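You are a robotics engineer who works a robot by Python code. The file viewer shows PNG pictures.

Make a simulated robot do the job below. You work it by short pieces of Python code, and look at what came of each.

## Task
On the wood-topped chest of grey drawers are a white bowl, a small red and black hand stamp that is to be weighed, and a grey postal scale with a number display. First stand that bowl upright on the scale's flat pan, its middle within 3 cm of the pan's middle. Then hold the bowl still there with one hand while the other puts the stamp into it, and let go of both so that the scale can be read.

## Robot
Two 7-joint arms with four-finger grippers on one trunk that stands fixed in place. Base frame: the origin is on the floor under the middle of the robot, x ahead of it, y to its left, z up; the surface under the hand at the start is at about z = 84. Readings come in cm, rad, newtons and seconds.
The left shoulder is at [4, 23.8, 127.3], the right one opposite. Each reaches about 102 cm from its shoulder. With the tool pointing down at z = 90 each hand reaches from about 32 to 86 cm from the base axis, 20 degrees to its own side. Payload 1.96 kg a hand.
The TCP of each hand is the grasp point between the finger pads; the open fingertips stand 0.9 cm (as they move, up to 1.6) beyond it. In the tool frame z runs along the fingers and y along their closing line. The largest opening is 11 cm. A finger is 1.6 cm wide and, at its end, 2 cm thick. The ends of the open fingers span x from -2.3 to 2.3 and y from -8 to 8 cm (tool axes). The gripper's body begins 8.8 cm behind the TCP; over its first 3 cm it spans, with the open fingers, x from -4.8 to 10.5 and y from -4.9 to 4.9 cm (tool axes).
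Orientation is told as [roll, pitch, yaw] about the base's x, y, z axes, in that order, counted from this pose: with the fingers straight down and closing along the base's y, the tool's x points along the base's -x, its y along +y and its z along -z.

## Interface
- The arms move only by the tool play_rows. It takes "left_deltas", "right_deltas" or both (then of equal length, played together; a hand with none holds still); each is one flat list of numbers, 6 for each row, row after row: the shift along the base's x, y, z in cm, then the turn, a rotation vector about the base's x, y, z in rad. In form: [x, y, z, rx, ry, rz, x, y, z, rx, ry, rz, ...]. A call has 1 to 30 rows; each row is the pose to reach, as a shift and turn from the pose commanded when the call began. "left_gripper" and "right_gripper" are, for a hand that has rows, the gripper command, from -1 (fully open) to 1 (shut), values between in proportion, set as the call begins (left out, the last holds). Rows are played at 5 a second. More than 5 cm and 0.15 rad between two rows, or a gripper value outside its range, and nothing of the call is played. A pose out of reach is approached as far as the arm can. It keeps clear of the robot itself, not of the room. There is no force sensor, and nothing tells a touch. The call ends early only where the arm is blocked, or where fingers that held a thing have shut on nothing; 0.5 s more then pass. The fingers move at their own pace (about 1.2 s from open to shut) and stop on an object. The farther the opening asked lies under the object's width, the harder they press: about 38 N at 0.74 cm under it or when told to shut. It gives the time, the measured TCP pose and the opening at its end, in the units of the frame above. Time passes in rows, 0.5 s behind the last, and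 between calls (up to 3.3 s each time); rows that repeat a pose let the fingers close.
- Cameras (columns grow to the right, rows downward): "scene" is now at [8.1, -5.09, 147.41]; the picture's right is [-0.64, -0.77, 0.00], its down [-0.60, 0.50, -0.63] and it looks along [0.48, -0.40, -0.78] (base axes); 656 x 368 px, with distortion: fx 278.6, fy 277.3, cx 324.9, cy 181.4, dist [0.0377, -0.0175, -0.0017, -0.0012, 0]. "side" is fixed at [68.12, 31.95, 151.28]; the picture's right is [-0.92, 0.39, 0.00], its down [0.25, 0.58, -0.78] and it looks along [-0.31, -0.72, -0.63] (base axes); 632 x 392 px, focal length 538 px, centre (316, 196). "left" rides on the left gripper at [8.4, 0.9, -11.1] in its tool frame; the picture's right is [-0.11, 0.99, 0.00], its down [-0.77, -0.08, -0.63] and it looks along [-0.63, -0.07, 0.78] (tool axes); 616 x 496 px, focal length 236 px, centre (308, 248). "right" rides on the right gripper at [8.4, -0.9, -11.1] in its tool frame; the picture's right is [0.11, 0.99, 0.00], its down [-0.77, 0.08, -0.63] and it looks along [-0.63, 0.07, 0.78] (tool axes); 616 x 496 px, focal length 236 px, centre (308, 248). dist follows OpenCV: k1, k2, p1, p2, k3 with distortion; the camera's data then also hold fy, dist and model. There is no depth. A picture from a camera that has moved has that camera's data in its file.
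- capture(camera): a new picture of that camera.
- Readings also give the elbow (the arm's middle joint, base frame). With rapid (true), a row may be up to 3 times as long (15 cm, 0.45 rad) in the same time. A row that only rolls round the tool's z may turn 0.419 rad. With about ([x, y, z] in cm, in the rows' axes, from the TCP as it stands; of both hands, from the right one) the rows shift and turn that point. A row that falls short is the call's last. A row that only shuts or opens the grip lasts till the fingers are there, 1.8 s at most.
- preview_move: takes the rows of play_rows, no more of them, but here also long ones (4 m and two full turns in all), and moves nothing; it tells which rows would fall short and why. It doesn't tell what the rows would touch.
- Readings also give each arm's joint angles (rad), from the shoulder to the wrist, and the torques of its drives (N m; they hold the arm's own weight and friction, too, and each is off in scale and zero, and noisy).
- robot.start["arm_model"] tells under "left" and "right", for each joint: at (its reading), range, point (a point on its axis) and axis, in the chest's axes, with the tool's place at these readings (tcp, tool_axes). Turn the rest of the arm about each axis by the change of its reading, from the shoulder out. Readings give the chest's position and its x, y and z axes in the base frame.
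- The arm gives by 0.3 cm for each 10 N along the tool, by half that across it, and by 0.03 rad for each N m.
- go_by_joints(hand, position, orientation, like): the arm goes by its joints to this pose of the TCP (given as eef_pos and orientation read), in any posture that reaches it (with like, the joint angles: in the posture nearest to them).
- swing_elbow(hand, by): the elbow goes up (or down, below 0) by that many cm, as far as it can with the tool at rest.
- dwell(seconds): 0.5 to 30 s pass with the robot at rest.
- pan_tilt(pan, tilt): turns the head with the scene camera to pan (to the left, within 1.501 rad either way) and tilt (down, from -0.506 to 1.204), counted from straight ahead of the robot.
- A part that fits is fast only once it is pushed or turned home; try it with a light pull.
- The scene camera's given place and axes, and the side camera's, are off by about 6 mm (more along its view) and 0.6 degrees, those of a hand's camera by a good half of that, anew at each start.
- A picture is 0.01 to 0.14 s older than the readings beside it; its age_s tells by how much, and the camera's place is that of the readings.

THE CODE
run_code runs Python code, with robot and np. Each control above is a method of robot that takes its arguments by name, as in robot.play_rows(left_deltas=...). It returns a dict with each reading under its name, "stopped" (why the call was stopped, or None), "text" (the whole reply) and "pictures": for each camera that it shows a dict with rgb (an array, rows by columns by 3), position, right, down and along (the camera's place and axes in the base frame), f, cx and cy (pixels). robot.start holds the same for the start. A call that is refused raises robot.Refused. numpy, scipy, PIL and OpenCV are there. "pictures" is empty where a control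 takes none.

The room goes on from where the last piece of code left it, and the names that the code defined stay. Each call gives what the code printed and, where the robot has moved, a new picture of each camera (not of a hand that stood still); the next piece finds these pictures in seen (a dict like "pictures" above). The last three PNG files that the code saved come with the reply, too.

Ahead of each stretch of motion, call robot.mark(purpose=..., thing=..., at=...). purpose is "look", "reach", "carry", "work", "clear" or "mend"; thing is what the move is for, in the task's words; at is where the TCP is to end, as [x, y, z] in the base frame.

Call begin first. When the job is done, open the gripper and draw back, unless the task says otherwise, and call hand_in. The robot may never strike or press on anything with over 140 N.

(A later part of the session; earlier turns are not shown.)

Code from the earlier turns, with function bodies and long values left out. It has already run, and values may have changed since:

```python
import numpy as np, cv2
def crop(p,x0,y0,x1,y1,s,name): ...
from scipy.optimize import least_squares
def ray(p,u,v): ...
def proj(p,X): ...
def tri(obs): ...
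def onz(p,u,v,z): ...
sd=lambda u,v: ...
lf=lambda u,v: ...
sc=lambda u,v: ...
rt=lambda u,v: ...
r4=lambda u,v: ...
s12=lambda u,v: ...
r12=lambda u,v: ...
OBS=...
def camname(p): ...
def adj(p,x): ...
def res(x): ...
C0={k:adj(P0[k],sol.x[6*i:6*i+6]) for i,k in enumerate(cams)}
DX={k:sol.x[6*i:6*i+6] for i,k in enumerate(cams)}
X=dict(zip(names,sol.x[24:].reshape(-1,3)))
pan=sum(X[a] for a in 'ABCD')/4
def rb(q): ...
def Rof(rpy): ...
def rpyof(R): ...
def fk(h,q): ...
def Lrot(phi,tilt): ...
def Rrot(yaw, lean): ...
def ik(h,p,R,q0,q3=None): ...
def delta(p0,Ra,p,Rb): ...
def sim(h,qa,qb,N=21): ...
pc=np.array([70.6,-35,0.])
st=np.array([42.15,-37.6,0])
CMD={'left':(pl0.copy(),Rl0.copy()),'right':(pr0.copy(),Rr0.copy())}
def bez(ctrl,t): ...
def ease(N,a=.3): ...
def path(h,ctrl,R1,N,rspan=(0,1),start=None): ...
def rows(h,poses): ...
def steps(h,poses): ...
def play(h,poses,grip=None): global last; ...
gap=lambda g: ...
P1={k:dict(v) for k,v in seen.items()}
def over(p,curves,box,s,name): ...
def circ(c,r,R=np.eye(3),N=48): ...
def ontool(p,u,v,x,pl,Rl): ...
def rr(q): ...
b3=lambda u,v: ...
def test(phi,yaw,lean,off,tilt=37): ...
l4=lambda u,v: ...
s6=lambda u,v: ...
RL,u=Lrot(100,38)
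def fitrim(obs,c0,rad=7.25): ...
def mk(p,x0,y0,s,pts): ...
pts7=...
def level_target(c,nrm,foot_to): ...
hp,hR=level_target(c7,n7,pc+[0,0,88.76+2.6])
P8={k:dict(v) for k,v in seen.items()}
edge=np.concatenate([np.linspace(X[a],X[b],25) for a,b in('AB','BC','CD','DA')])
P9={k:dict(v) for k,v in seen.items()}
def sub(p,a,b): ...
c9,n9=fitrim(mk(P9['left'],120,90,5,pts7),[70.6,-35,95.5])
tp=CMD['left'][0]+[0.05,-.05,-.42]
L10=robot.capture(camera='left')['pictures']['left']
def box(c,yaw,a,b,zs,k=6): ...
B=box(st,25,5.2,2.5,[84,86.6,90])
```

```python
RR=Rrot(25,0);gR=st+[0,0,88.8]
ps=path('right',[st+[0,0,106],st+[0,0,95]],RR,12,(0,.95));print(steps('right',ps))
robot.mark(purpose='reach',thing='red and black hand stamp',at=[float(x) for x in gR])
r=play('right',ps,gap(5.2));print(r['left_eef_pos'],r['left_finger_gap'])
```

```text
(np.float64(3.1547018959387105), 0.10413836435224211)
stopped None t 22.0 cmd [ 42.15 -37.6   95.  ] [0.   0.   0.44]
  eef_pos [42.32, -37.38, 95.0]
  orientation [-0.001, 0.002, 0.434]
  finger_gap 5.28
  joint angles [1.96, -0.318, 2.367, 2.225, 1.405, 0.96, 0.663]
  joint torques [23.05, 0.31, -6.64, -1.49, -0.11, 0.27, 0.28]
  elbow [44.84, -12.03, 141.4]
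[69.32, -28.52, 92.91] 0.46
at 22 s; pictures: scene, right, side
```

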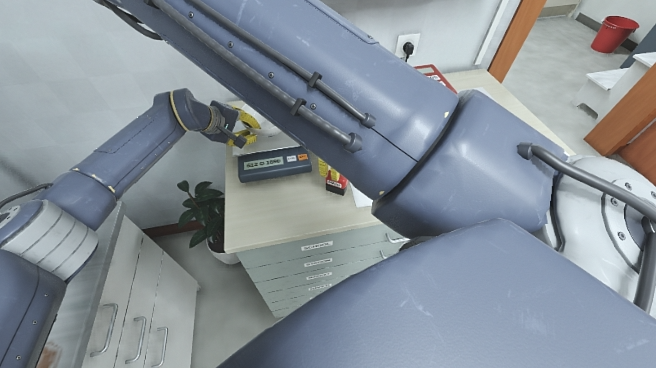

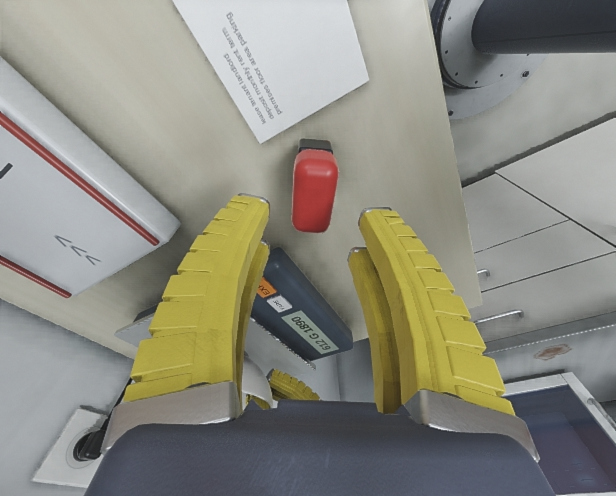

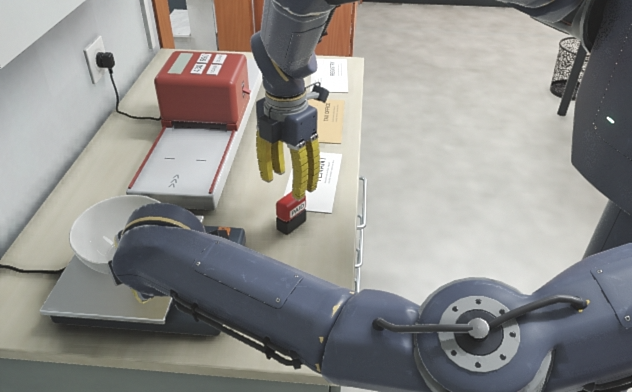

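```python
P11={k:dict(v) for k,v in seen.items()};r11=last
over(P11['right'],[box(st,25,5.3,2.6,[84,90])],(230,115,400,265),7,'a.png')
pr=np.array(r11['right_eef_pos']);Rr=Rof(r11['right_orientation'])
for a in[(270,205),(360,216)]:print(ontool(P11['right'],*a,2.1,pr,Rr))
print(Rr.T@(P11['right']['position']-pr))
```

```text
[ 2.1  -2.22  0.17]
[ 2.1   2.67 -0.1 ]
[  8.49  -0.84 -11.12]
at 22 s; pictures: a.png
```

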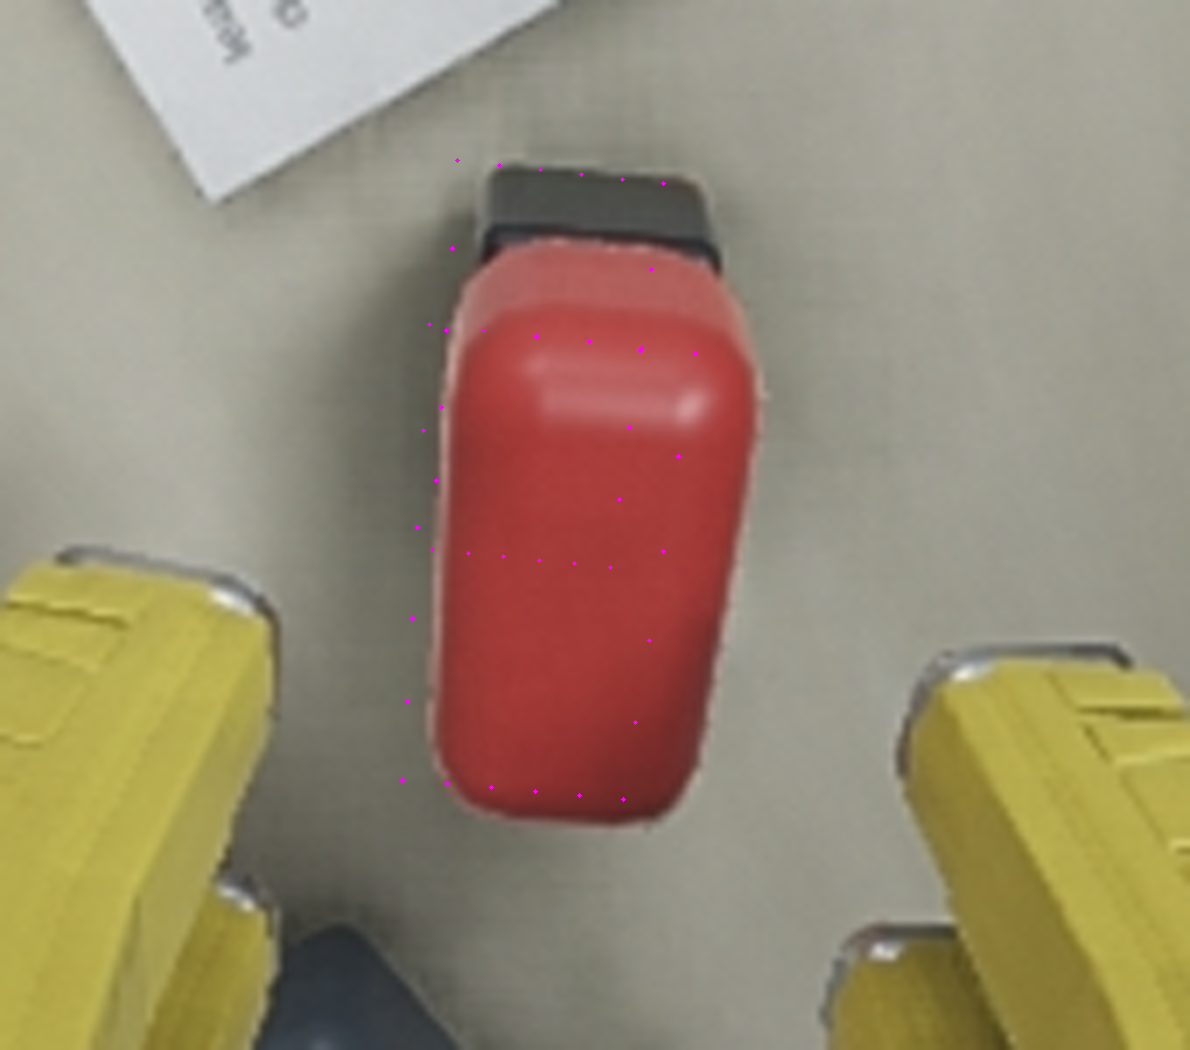

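```python
gR=st+.15*RR[:,1]+[0,0,88.6]
robot.mark(purpose='reach',thing='red and black hand stamp',at=[float(x) for x in gR])
r=play('right',path('right',[gR],RR,5))
if r and r['stopped'] is None and np.linalg.norm(np.array(r['right_eef_pos'])-gR)<.6:
    r=play('right',[CMD['right']],1)
```

```text
stopped None t 23.4 cmd [ 42.09 -37.46  88.6 ] [0.   0.   0.44]
  eef_pos [42.23, -37.5, 88.54]
  orientation [-0.001, 0.002, 0.434]
  finger_gap 5.28
  joint angles [1.815, -0.3, 2.398, 2.164, 1.566, 0.955, 0.592]
  joint torques [23.77, -0.3, -6.81, -0.19, -0.11, 0.31, 0.13]
  elbow [46.3, -12.78, 135.08]
stopped None t 24.4 cmd [ 42.09 -37.46  88.6 ] [0.   0.   0.44]
  eef_pos [42.33, -37.29, 88.68]
  orientation [-0.001, 0.002, 0.434]
  finger_gap 2.71
  joint angles [1.819, -0.3, 2.396, 2.166, 1.562, 0.956, 0.593]
  joint torques [23.38, 0.08, -6.3, -0.56, 0.12, 0.19, 0.22]
  elbow [46.28, -12.94, 135.68]
at 24 s; pictures: scene, right, side
```

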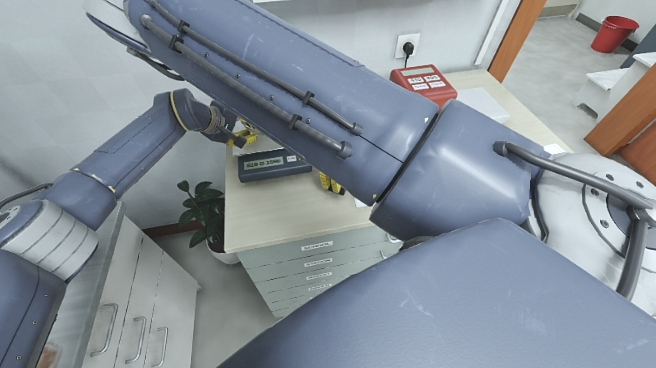

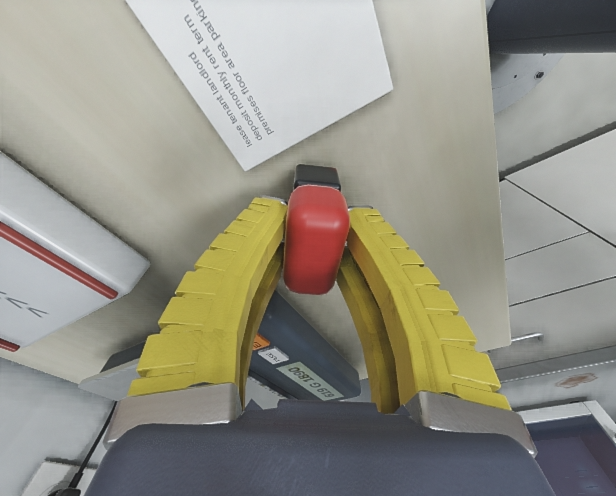

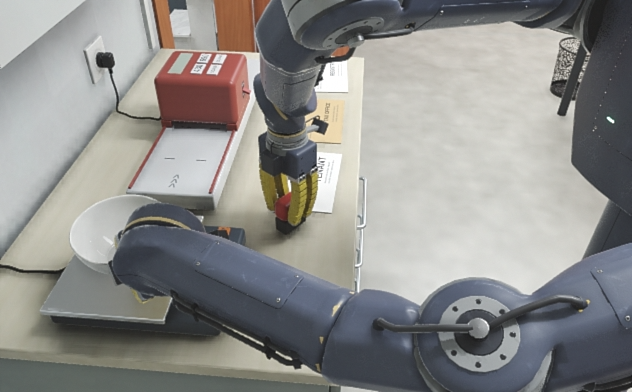

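```python
P12={k:dict(v) for k,v in seen.items()};r12_=last
bp=np.array([70.65,-34.9,0]);RD=Rrot(97,0)
hv=bp-.25*u+[0,0,102.3];p0=CMD['right'][0]
ps=path('right',[p0+[0,0,12],p0+[2,0,18],hv+[-7,-.5,2],hv],RD,18,(.15,1));print(steps('right',ps))
print(np.array([[np.linalg.norm((p-bp)[:2]),p[2]-4.65] for p,R in ps]).T)
robot.mark(purpose='carry',thing='red and black hand stamp',at=[float(hv[0]),float(hv[1]),94.4])
r=play('right',ps);print(r['left_eef_pos'],r['left_finger_gap'])
L13=robot.capture(camera='left')['pictures']['left'];crop(L13,0,0,616,400,2,'a.png')
```

```text
(np.float64(2.77970549823269), 0.10503410414903343)
[[28.68 28.66 28.58 28.32 27.67 26.38 24.41 21.96 19.3  16.55 13.77 11.
   8.23  5.58  3.26  1.49  0.42  0.25]
 [84.37 85.56 87.41 89.76 92.36 94.81 96.75 98.06 98.83 99.24 99.38 99.32
  99.12 98.79 98.4  98.03 97.75 97.65]]
stopped None t 28.5 cmd [ 70.69 -35.15 102.3 ] [0.   0.   1.69]
  eef_pos [70.82, -35.01, 102.26]
  orientation [-0.002, -0.004, 1.694]
  finger_gap 2.6
  joint angles [1.913, -0.225, 2.347, 1.255, 0.62, 1.267, 0.358]
  joint torques [31.56, 0.04, -6.96, -9.51, -0.07, 0.27, 0.22]
  elbow [45.91, -16.15, 139.8]
[69.38, -28.63, 92.72] 0.4
at 28 s; pictures: scene, right, side, a.png
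```

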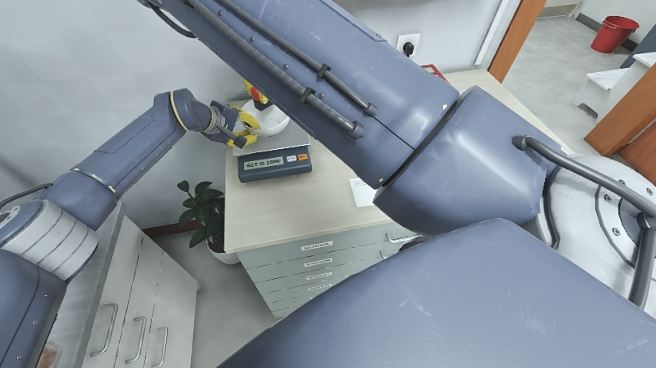

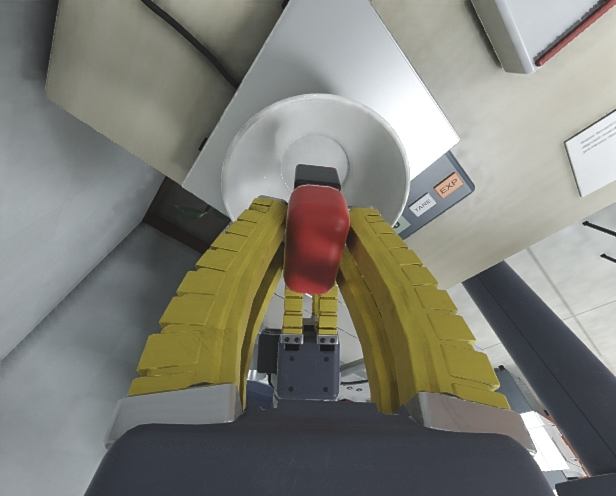

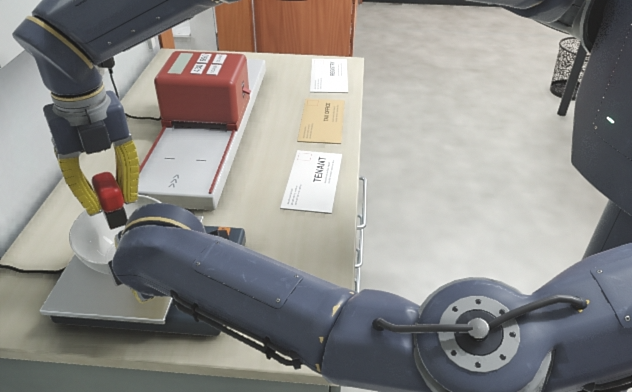

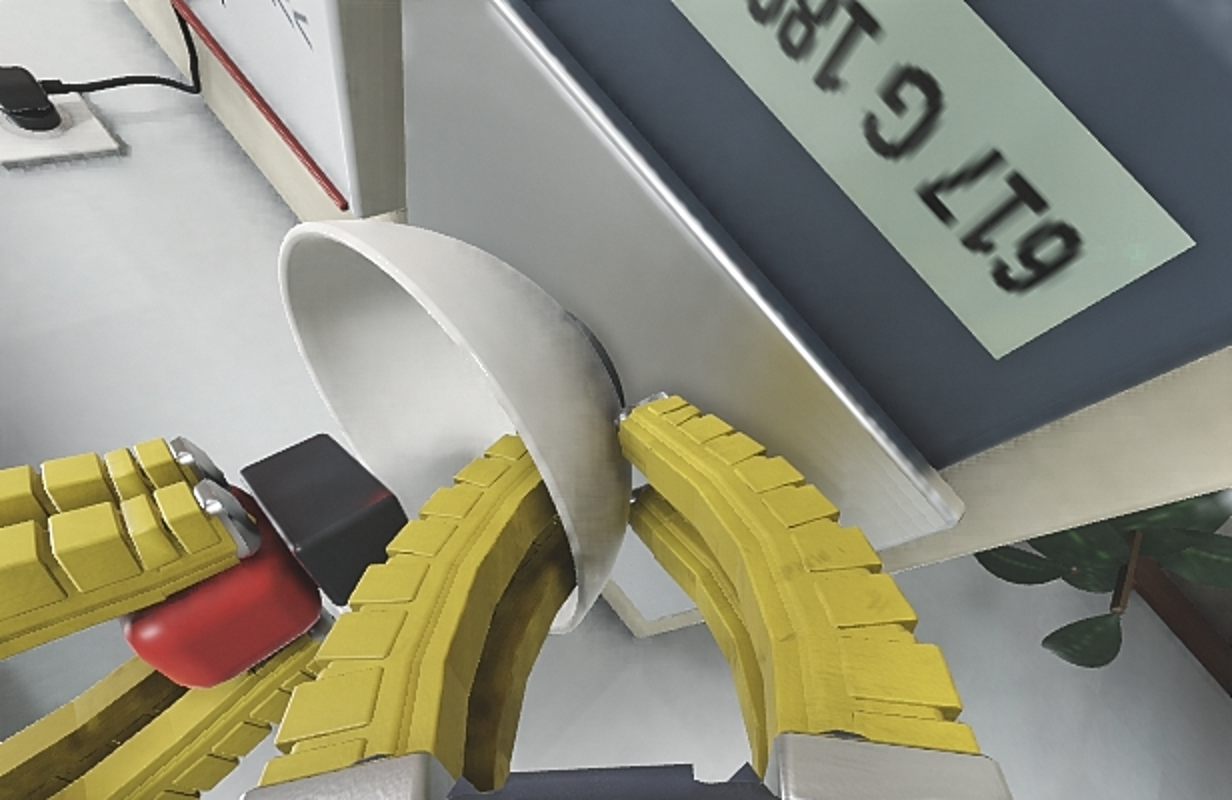

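```python
P13={k:dict(v) for k,v in seen.items()};r13=last
over(P13['right'],[circ(bp+[0,0,95.5],7.25),circ(bp+[0,0,89.8],3.35,N=30),box(np.array(r13['right_eef_pos']),97,5.3,2.6,[97.6]),edge],(170,70,470,300),5,'a.png')
pr=np.array(r13['right_eef_pos']);Rr=Rof(r13['right_orientation'])
for a in[(297,164),(337,167)]:print(Rr.T@(onz(P13['right'],*a,pr[2]-4.65)-pr))
```

```text
[ 2.82 -1.12  4.64]
[2.91 1.58 4.64]
at 28 s; pictures: a.png
```

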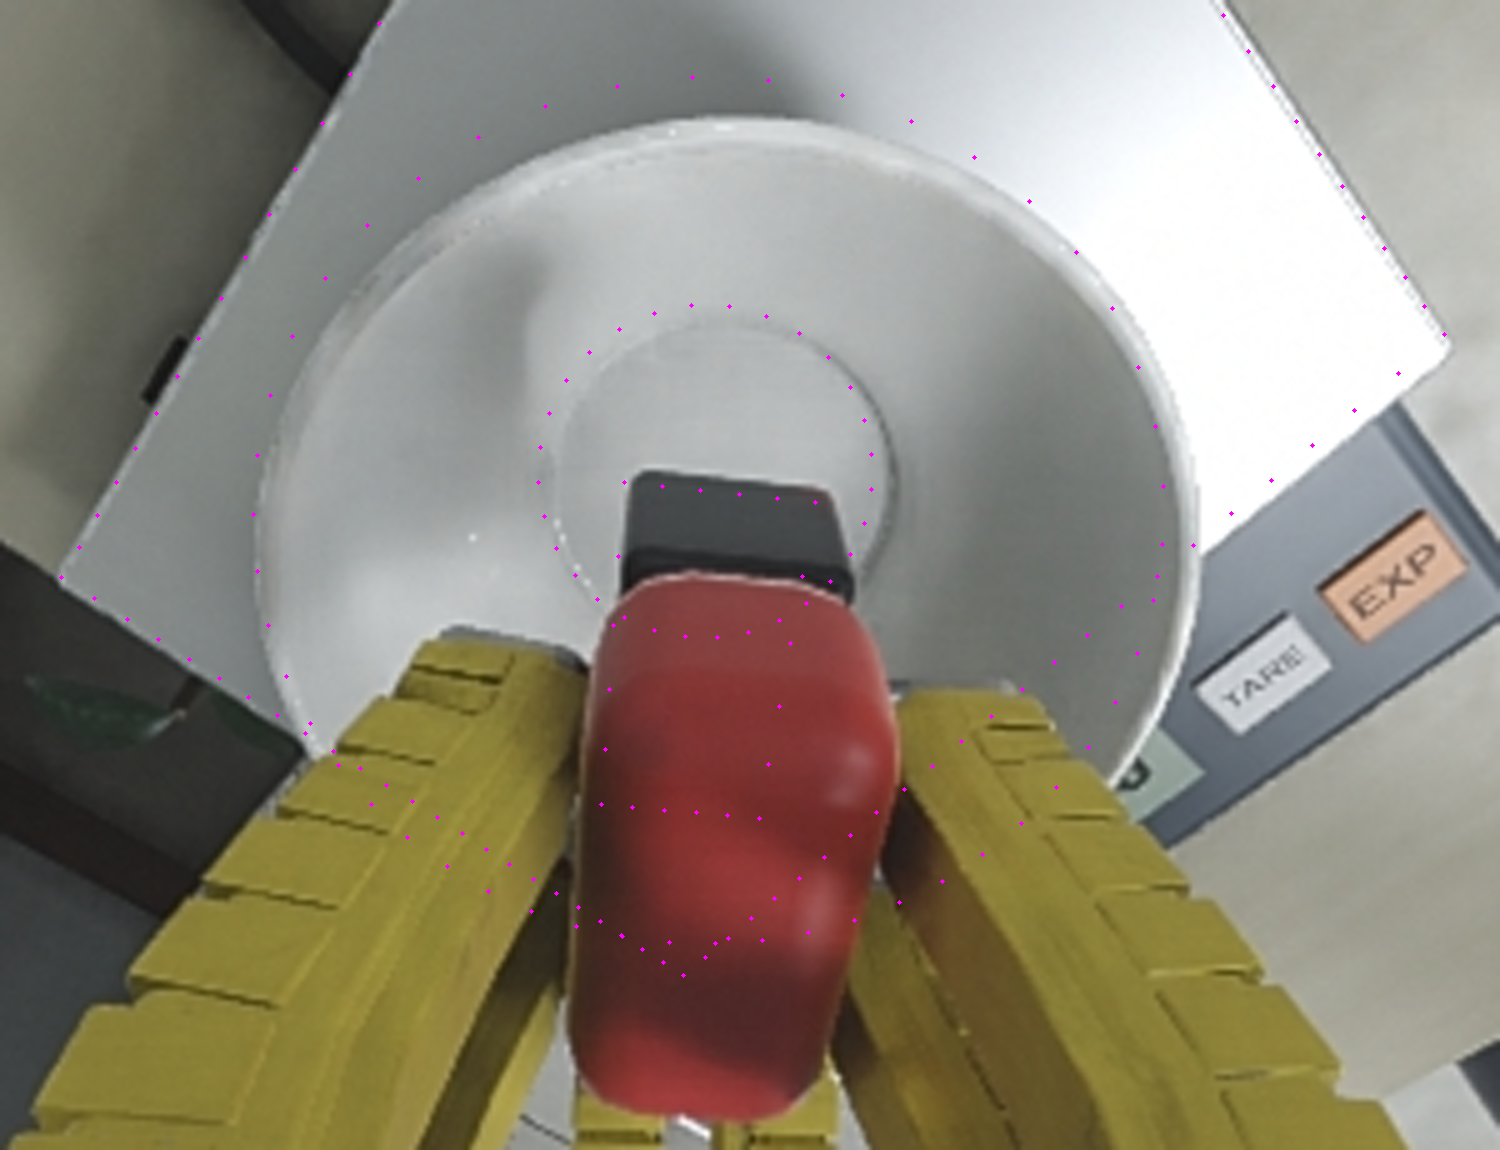

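```python
fl=mk(P13['right'],170,70,5,[(895,480),(875,400),(820,347),(730,322),(640,345),(575,405),(553,480),(580,580),(868,580)])
s=least_squares(lambda q:[np.linalg.norm(onz(*o,89.8)[:2]-q[:2])-q[2] for o in fl],[70,-35,3.3]);print(s.x)
sc_=pr+Rr@[.22,.23,4.65];dxy=np.r_[s.x[:2]-sc_[:2],0]-.2*u;print(dxy)
dp=CMD['right'][0]+dxy;dp[2]=94.5
if np.linalg.norm(dxy)<1:
    robot.mark(purpose='carry',thing='red and black hand stamp',at=[float(x) for x in dp])
    r=play('right',path('right',[dp+[0,0,5],dp],RD,8));print(r['left_eef_pos'],r['left_finger_gap'])
    L14=robot.capture(camera='left')['pictures']['left'];crop(L14,0,0,616,400,2,'a.png')
```

```text
[ 70.19 -34.63   3.47]
[-0.4   0.41  0.  ]
stopped None t 30.4 cmd [ 70.29 -34.73  94.5 ] [0.   0.   1.69]
  eef_pos [70.32, -34.64, 94.69]
  orientation [-0.003, 0.001, 1.692]
  finger_gap 2.69
  joint angles [1.799, -0.227, 2.356, 1.248, 0.737, 1.159, 0.361]
  joint torques [30.1, -0.18, -6.97, -6.97, 0.0, 0.1, 0.2]
  elbow [47.06, -16.08, 134.96]
[69.31, -28.8, 92.84] 0.4
at 30 s; pictures: scene, right, side, a.png
```

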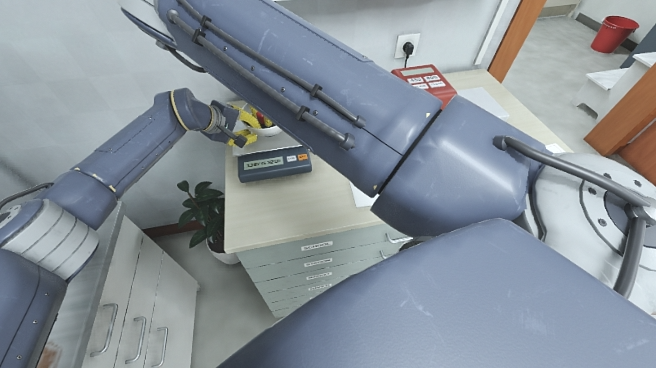

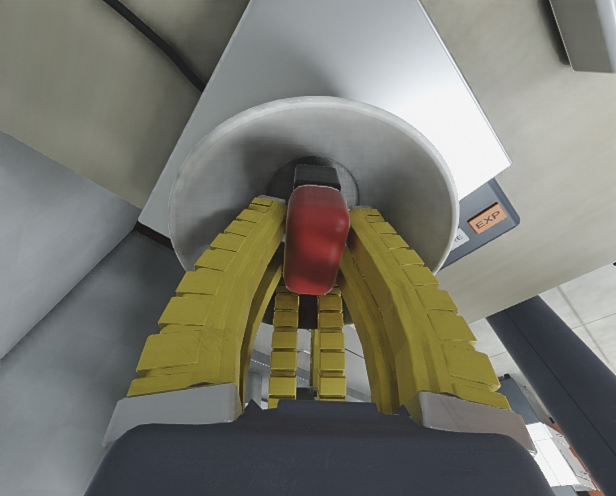

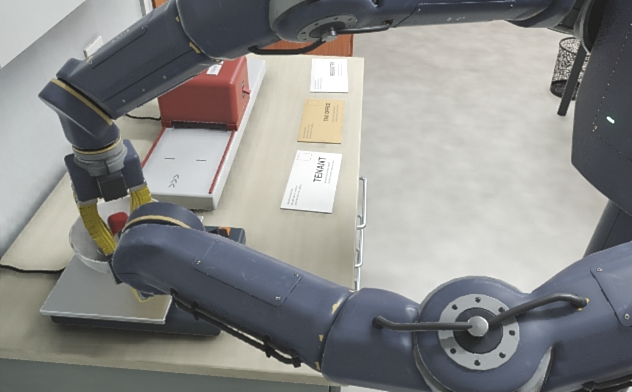

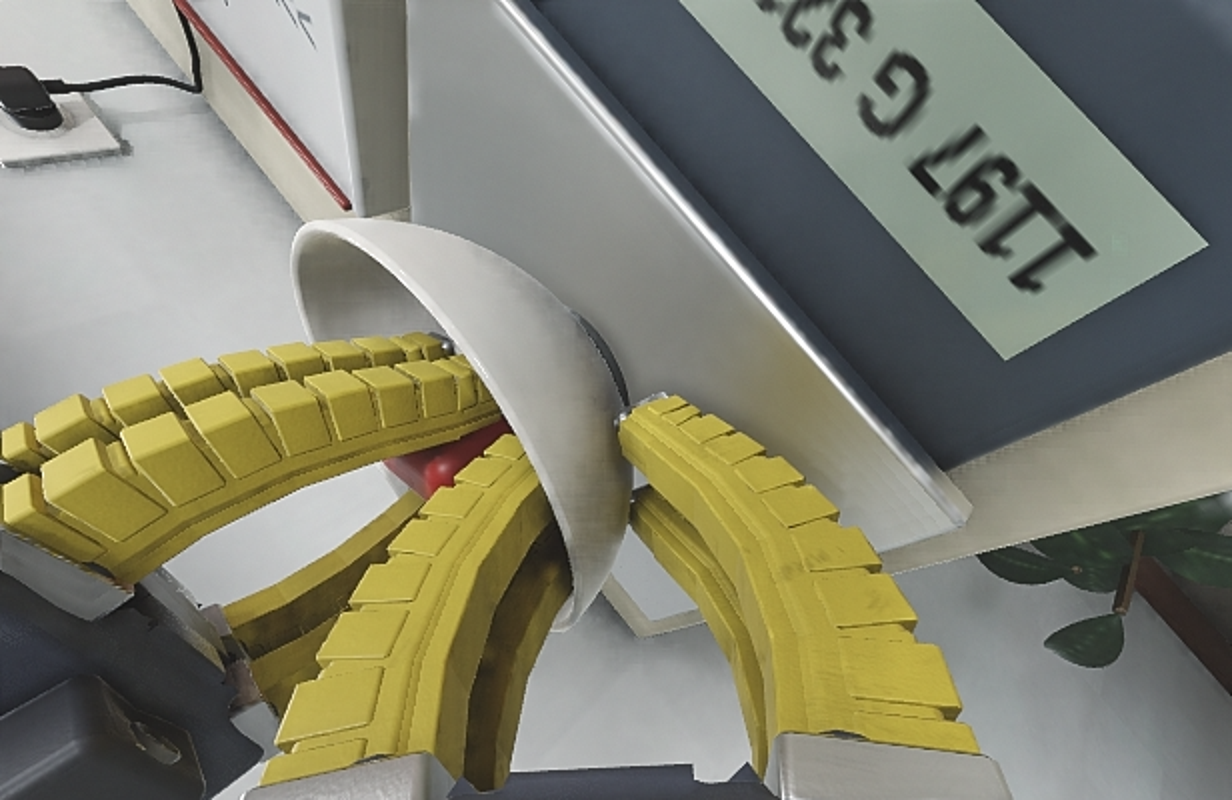

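```python
p0=CMD['right'][0];e=np.array([67.5,-40,107.])
robot.mark(purpose='clear',thing='red and black hand stamp',at=[float(x) for x in e])
r=play('right',[CMD['right']],gap(4.8))
if r['right_finger_gap']>4.2:
    ps=path('right',[p0+[0,0,8],p0+[0,0,10],e],RD,8);print(steps('right',ps))
    r=play('right',ps);print(r['left_eef_pos'],r['left_finger_gap'])
L15=robot.capture(camera='left')['pictures']['left'];crop(L15,0,0,616,400,2,'a.png')
```

```text
stopped None t 31.4 cmd [ 70.29 -34.73  94.5 ] [0.   0.   1.69]
  eef_pos [70.36, -34.71, 94.59]
  orientation [-0.003, 0.001, 1.692]
  finger_gap 4.9
  joint angles [1.796, -0.227, 2.356, 1.248, 0.74, 1.155, 0.361]
  joint torques [31.93, 0.38, -6.93, -7.82, -0.23, 0.21, 0.21]
  elbow [46.97, -16.12, 135.09]
(np.float64(2.4369132271281186), 0.0)
stopped None t 33.5 cmd [ 67.5 -40.  107. ] [0.   0.   1.69]
  eef_pos [67.63, -40.02, 107.02]
  orientation [-0.005, 0.001, 1.692]
  finger_gap 4.9
  joint angles [2.011, -0.18, 2.327, 1.36, 0.579, 1.278, 0.246]
  joint torques [29.89, -0.8, -6.79, -8.38, -0.18, 0.32, 0.19]
  elbow [44.82, -18.14, 144.03]
[69.28, -28.56, 92.8] 0.4
at 33 s; pictures: scene, right, side, a.png
```

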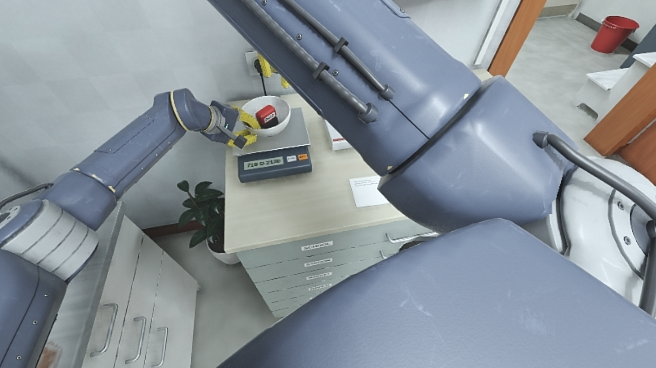

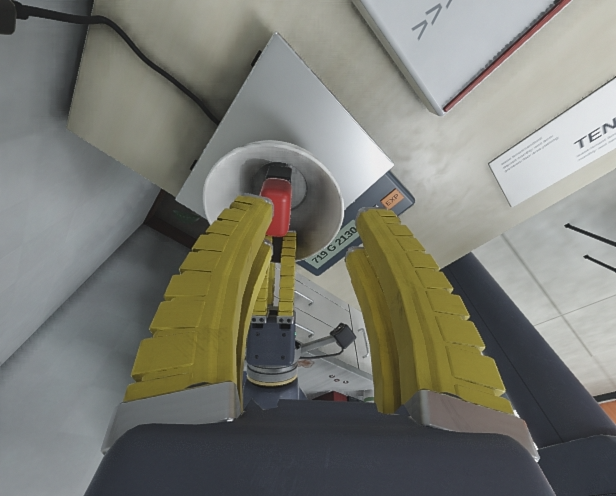

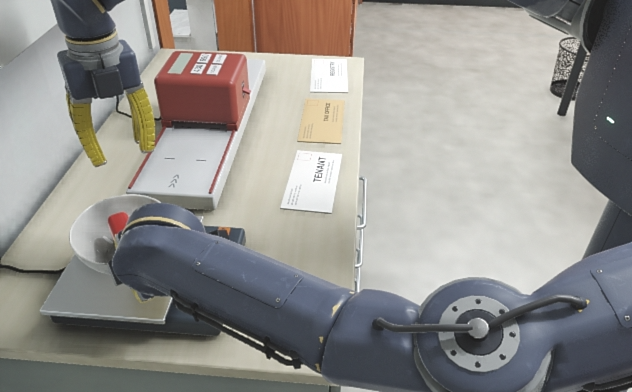

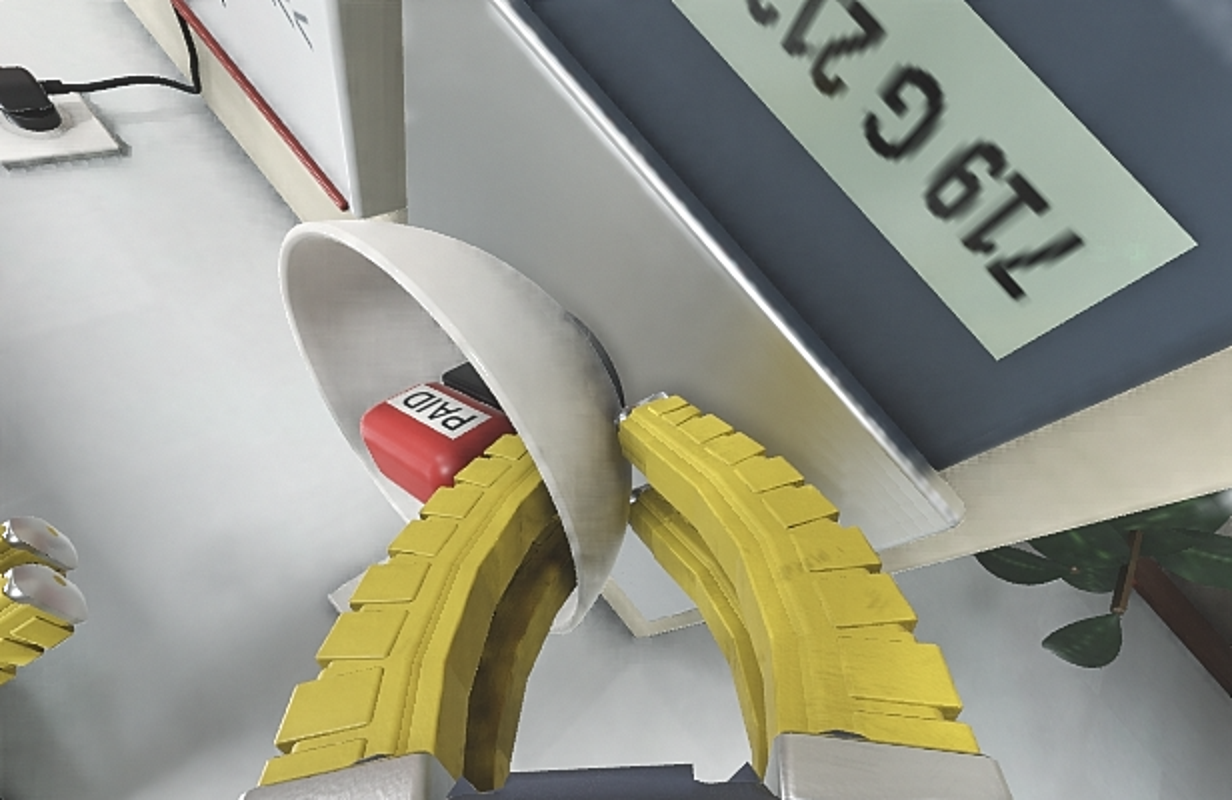

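```python
p0,Rc=CMD['left'];Z=np.array([0,0,1.])
e=p0+5*u+8.5*Z
robot.mark(purpose='clear',thing='white bowl',at=[float(x) for x in e])
r=play('left',[CMD['left']],gap(2.6))
if r['left_finger_gap']>2.2:
    ps=path('left',[p0+1.0*u+4*Z,p0+1.6*u+6*Z,e],Rc,7);print(steps('left',ps),np.array([[(p-p0)@u,(p-p0)[2]] for p,R in ps]).T)
    r=play('left',ps)
```

```text
stopped None t 34.3 cmd [ 69.35 -28.73  92.67] [-0.77 -0.01  0.18]
  eef_pos [69.38, -28.85, 92.55]
  orientation [-0.769, -0.01, 0.176]
  finger_gap 2.74
  joint angles [1.22, -0.164, -1.41, 0.82, -1.826, 0.939, -2.419]
  joint torques [34.28, -5.59, 8.87, 4.28, 0.43, -0.54, 0.0]
  elbow [44.85, 13.3, 113.06]
(np.float64(1.8522319381332777), 2.1942709178604383e-17) [[0.16 0.59 1.2  2.08 3.26 4.48 5.  ]
 [0.65 2.23 3.98 5.61 7.03 8.11 8.5 ]]
stopped None t 36.1 cmd [ 68.48 -23.81 101.17] [-0.77 -0.01  0.18]
  eef_pos [68.44, -23.77, 101.2]
  orientation [-0.769, -0.014, 0.177]
  finger_gap 2.74
  joint angles [1.325, 0.009, -1.401, 1.134, -1.887, 1.03, -2.234]
  joint torques [33.63, -3.73, 11.56, 3.13, 0.33, -0.68, 0.05]
  elbow [47.32, 20.93, 117.14]
at 36 s; pictures: scene, left, side
```

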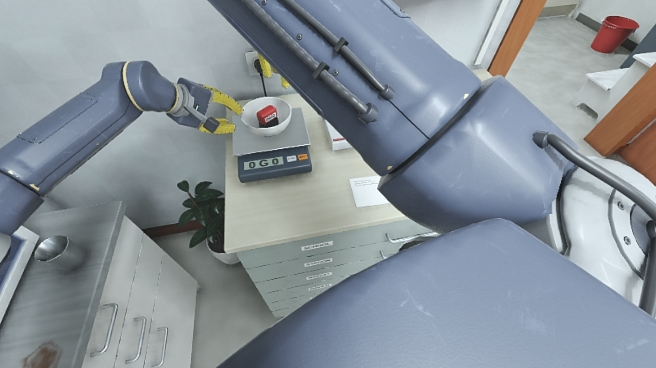

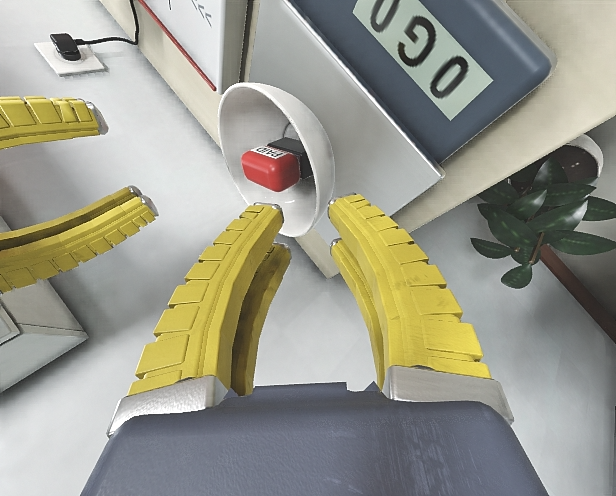

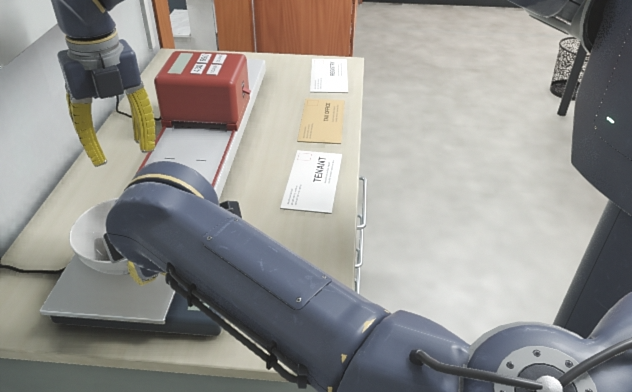

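```python
eL=np.array([60,-13,110.]);eR=np.array([60,-49,113.])
pl_=path('left',[CMD['left'][0]+[-1,3,5],eL],CMD['left'][1],8);pr_=path('right',[eR],RD,8)
kw=dict(left_deltas=rows('left',pl_),right_deltas=rows('right',pr_))
t=robot.preview_move(**kw)['text'];print(t)
if 'every row' in t:
    robot.mark(purpose='clear',thing='white bowl',at=[float(x) for x in eL])
    last=robot.play_rows(left_gripper=-1,right_gripper=-1,**kw);print(last['text'])
    if last['stopped'] is None: CMD['left']=pl_[-1];CMD['right']=pr_[-1]
```

```text
every row is in reach
time_s: 38.1
left_eef_pos: [60.03, -12.94, 110.0]
left_orientation: [-0.764, -0.011, 0.174]
left_finger_gap: 11.01
left_joint angles: [1.415, 0.328, -1.374, 1.707, -1.983, 1.14, -1.934]
left_joint torques: [31.41, -0.17, 12.49, 1.61, 0.13, -0.77, 0.07]
left_elbow: [46.55, 34.9, 121.32]
right_eef_pos: [60.08, -49.07, 113.09]
right_orientation: [-0.005, -0.001, 1.691]
right_finger_gap: 10.97
right_joint angles: [2.135, -0.087, 2.225, 1.517, 0.539, 1.304, 0.012]
right_joint torques: [27.5, -3.59, -7.0, -9.67, -0.24, 0.31, 0.21]
right_elbow: [42.33, -22.48, 149.38]
left joints allow a turn about the tool's z of: [1.047, -5.585]
right joints allow a turn about the tool's z of: [4.014, -3.316]
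chest position: [-0.03, 0.03, 127.36]
chest axes: [[1.0, 0.0, -0.0001], [0.0, 1.0, 0.0001], [0.0001, -0.0001, 1.0]]
head pan, tilt: [-0.695, 0.895]
at 38 s; pictures: scene, right, left, side
```

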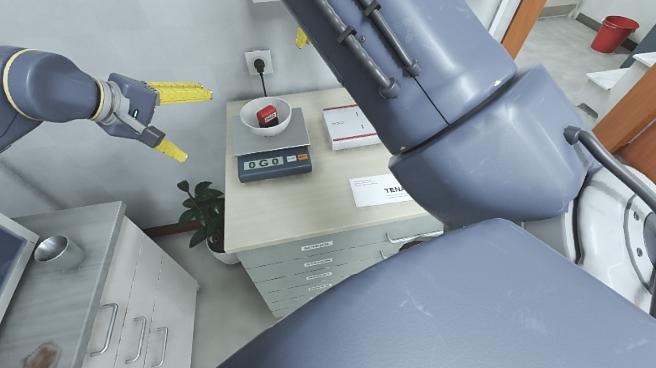

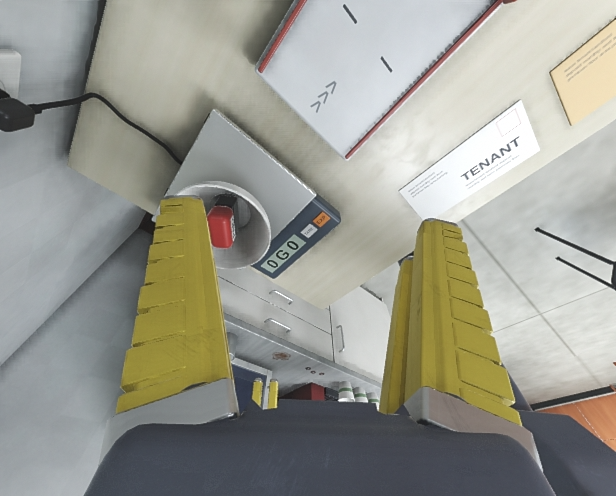

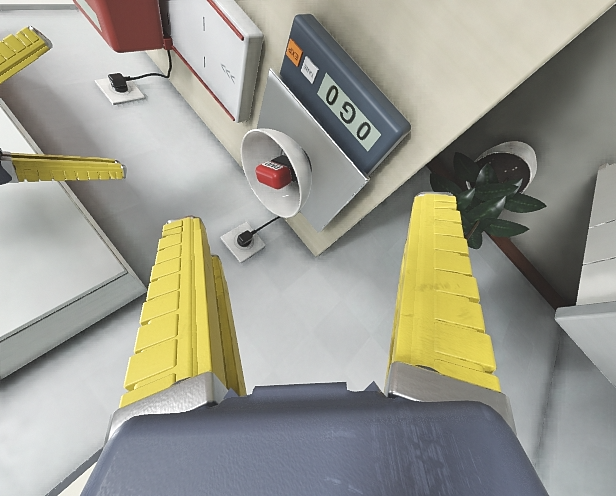

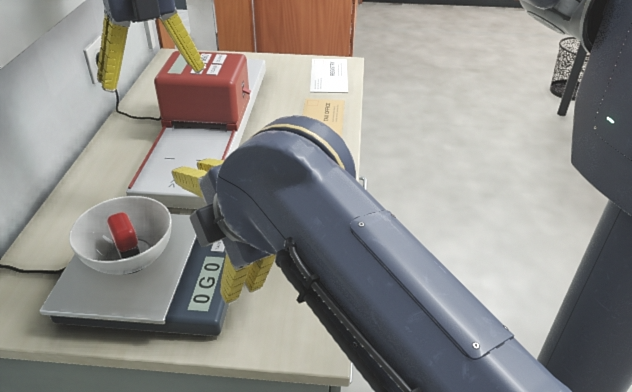

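```python
PF={k:dict(v) for k,v in seen.items()}
SF=adj(PF['side'],DX['side'])
ob=[(SF,a,b) for a,b in[(70,236),(83,210),(105,200),(130,196.5),(155,201),(170.5,220),(160,243),(135,257),(105,261),(80,253)]]+[(PF['left'],a,b) for a,b in[(242,150),(259,129),(283,141),(301,175),(301,204),(288,217),(260,201),(246,175)]]
cf,nf=fitrim(ob,[70.6,-35,95.5]);print('off the pan middle',np.linalg.norm((cf-pan)[:2]))
over(SF,[circ(cf,7.25),edge],(30,170,250,340),5,'a.png')
robot.dwell(seconds=2)
crop(robot.capture(camera='left')['pictures']['left'],220,0,430,250,4,'b.png')
```

```text
rim [ 70.43 -34.94  95.6 ] droop -2.4 side 3.4 foot [ 70.87 -35.14  88.89] low 88.64 rms 0.58
off the pan middle 0.17713427673603616
at 40 s; pictures: scene, side, a.png, b.png
```

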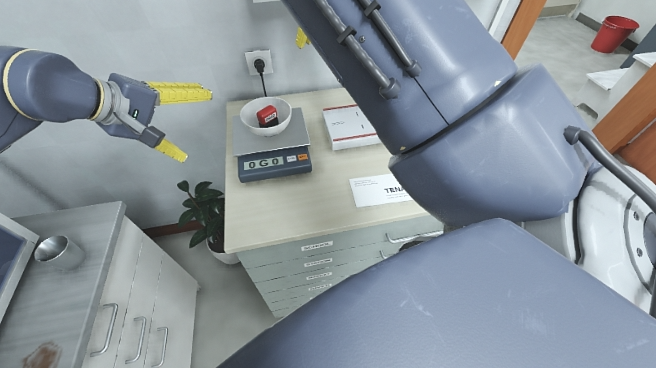

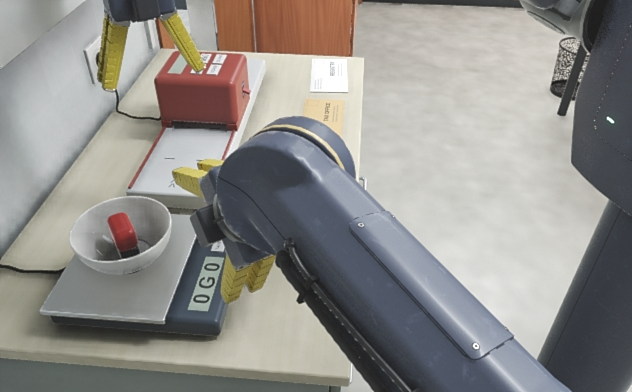

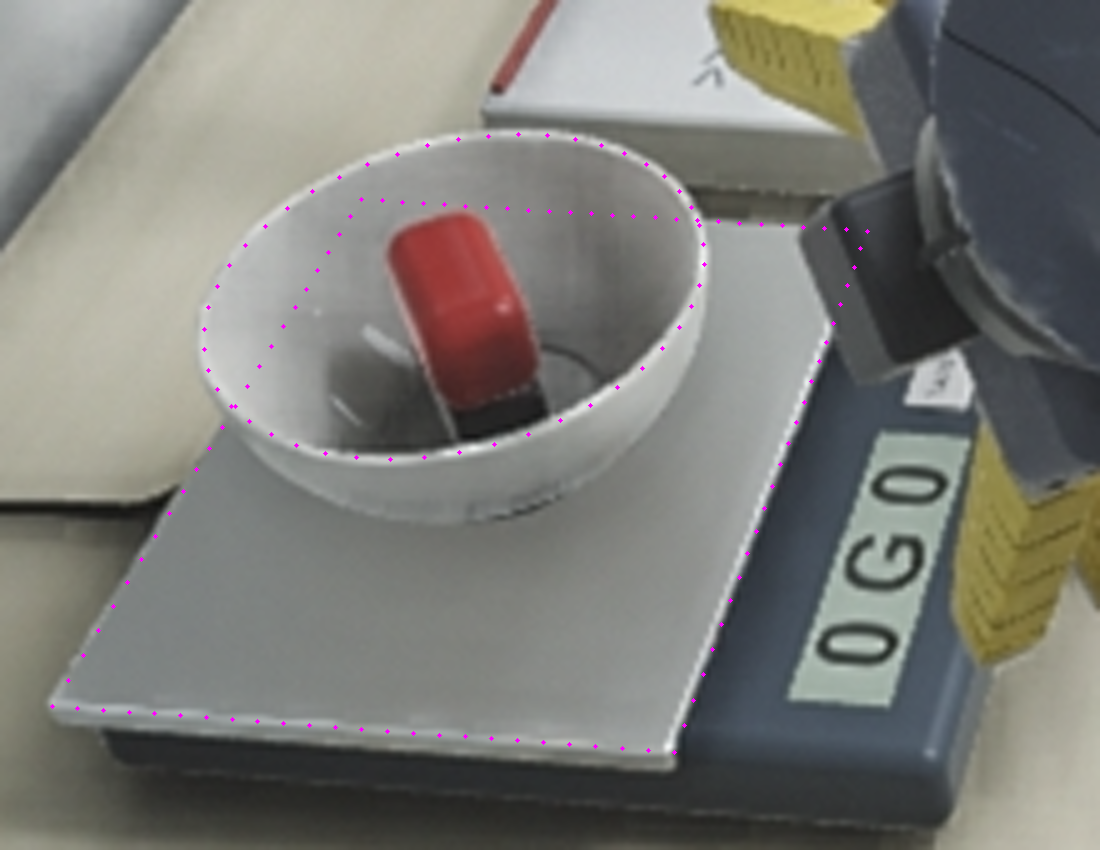

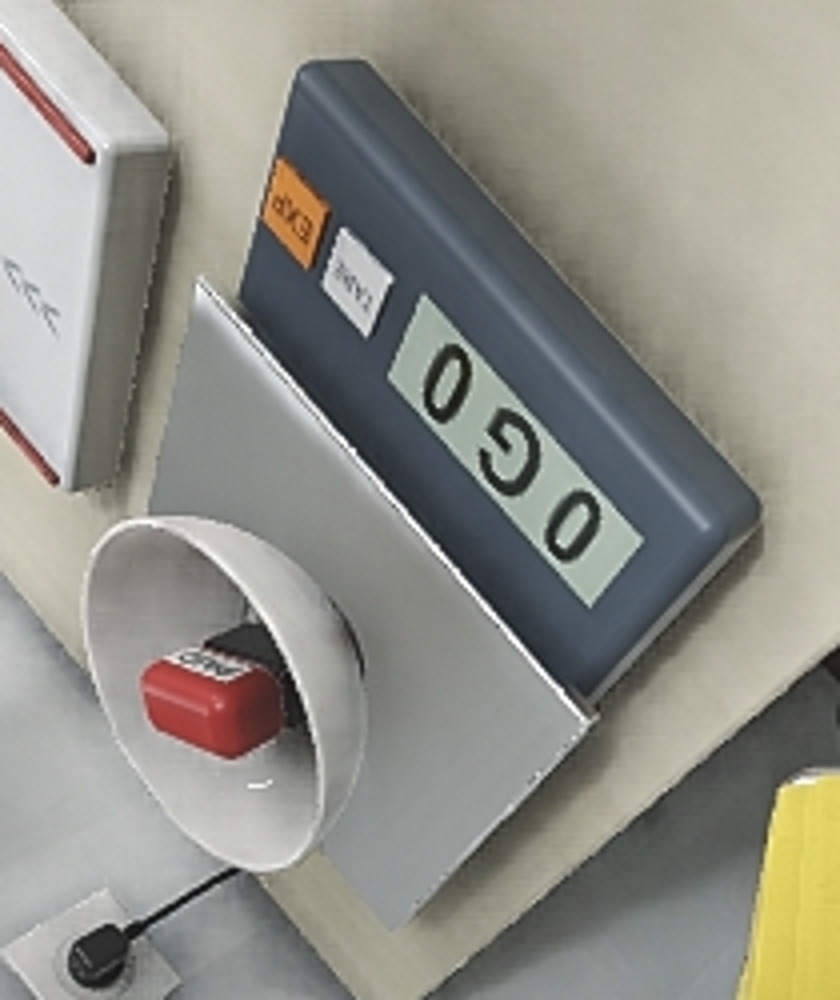

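Request:
hand_in()

```text
Handed in.
```

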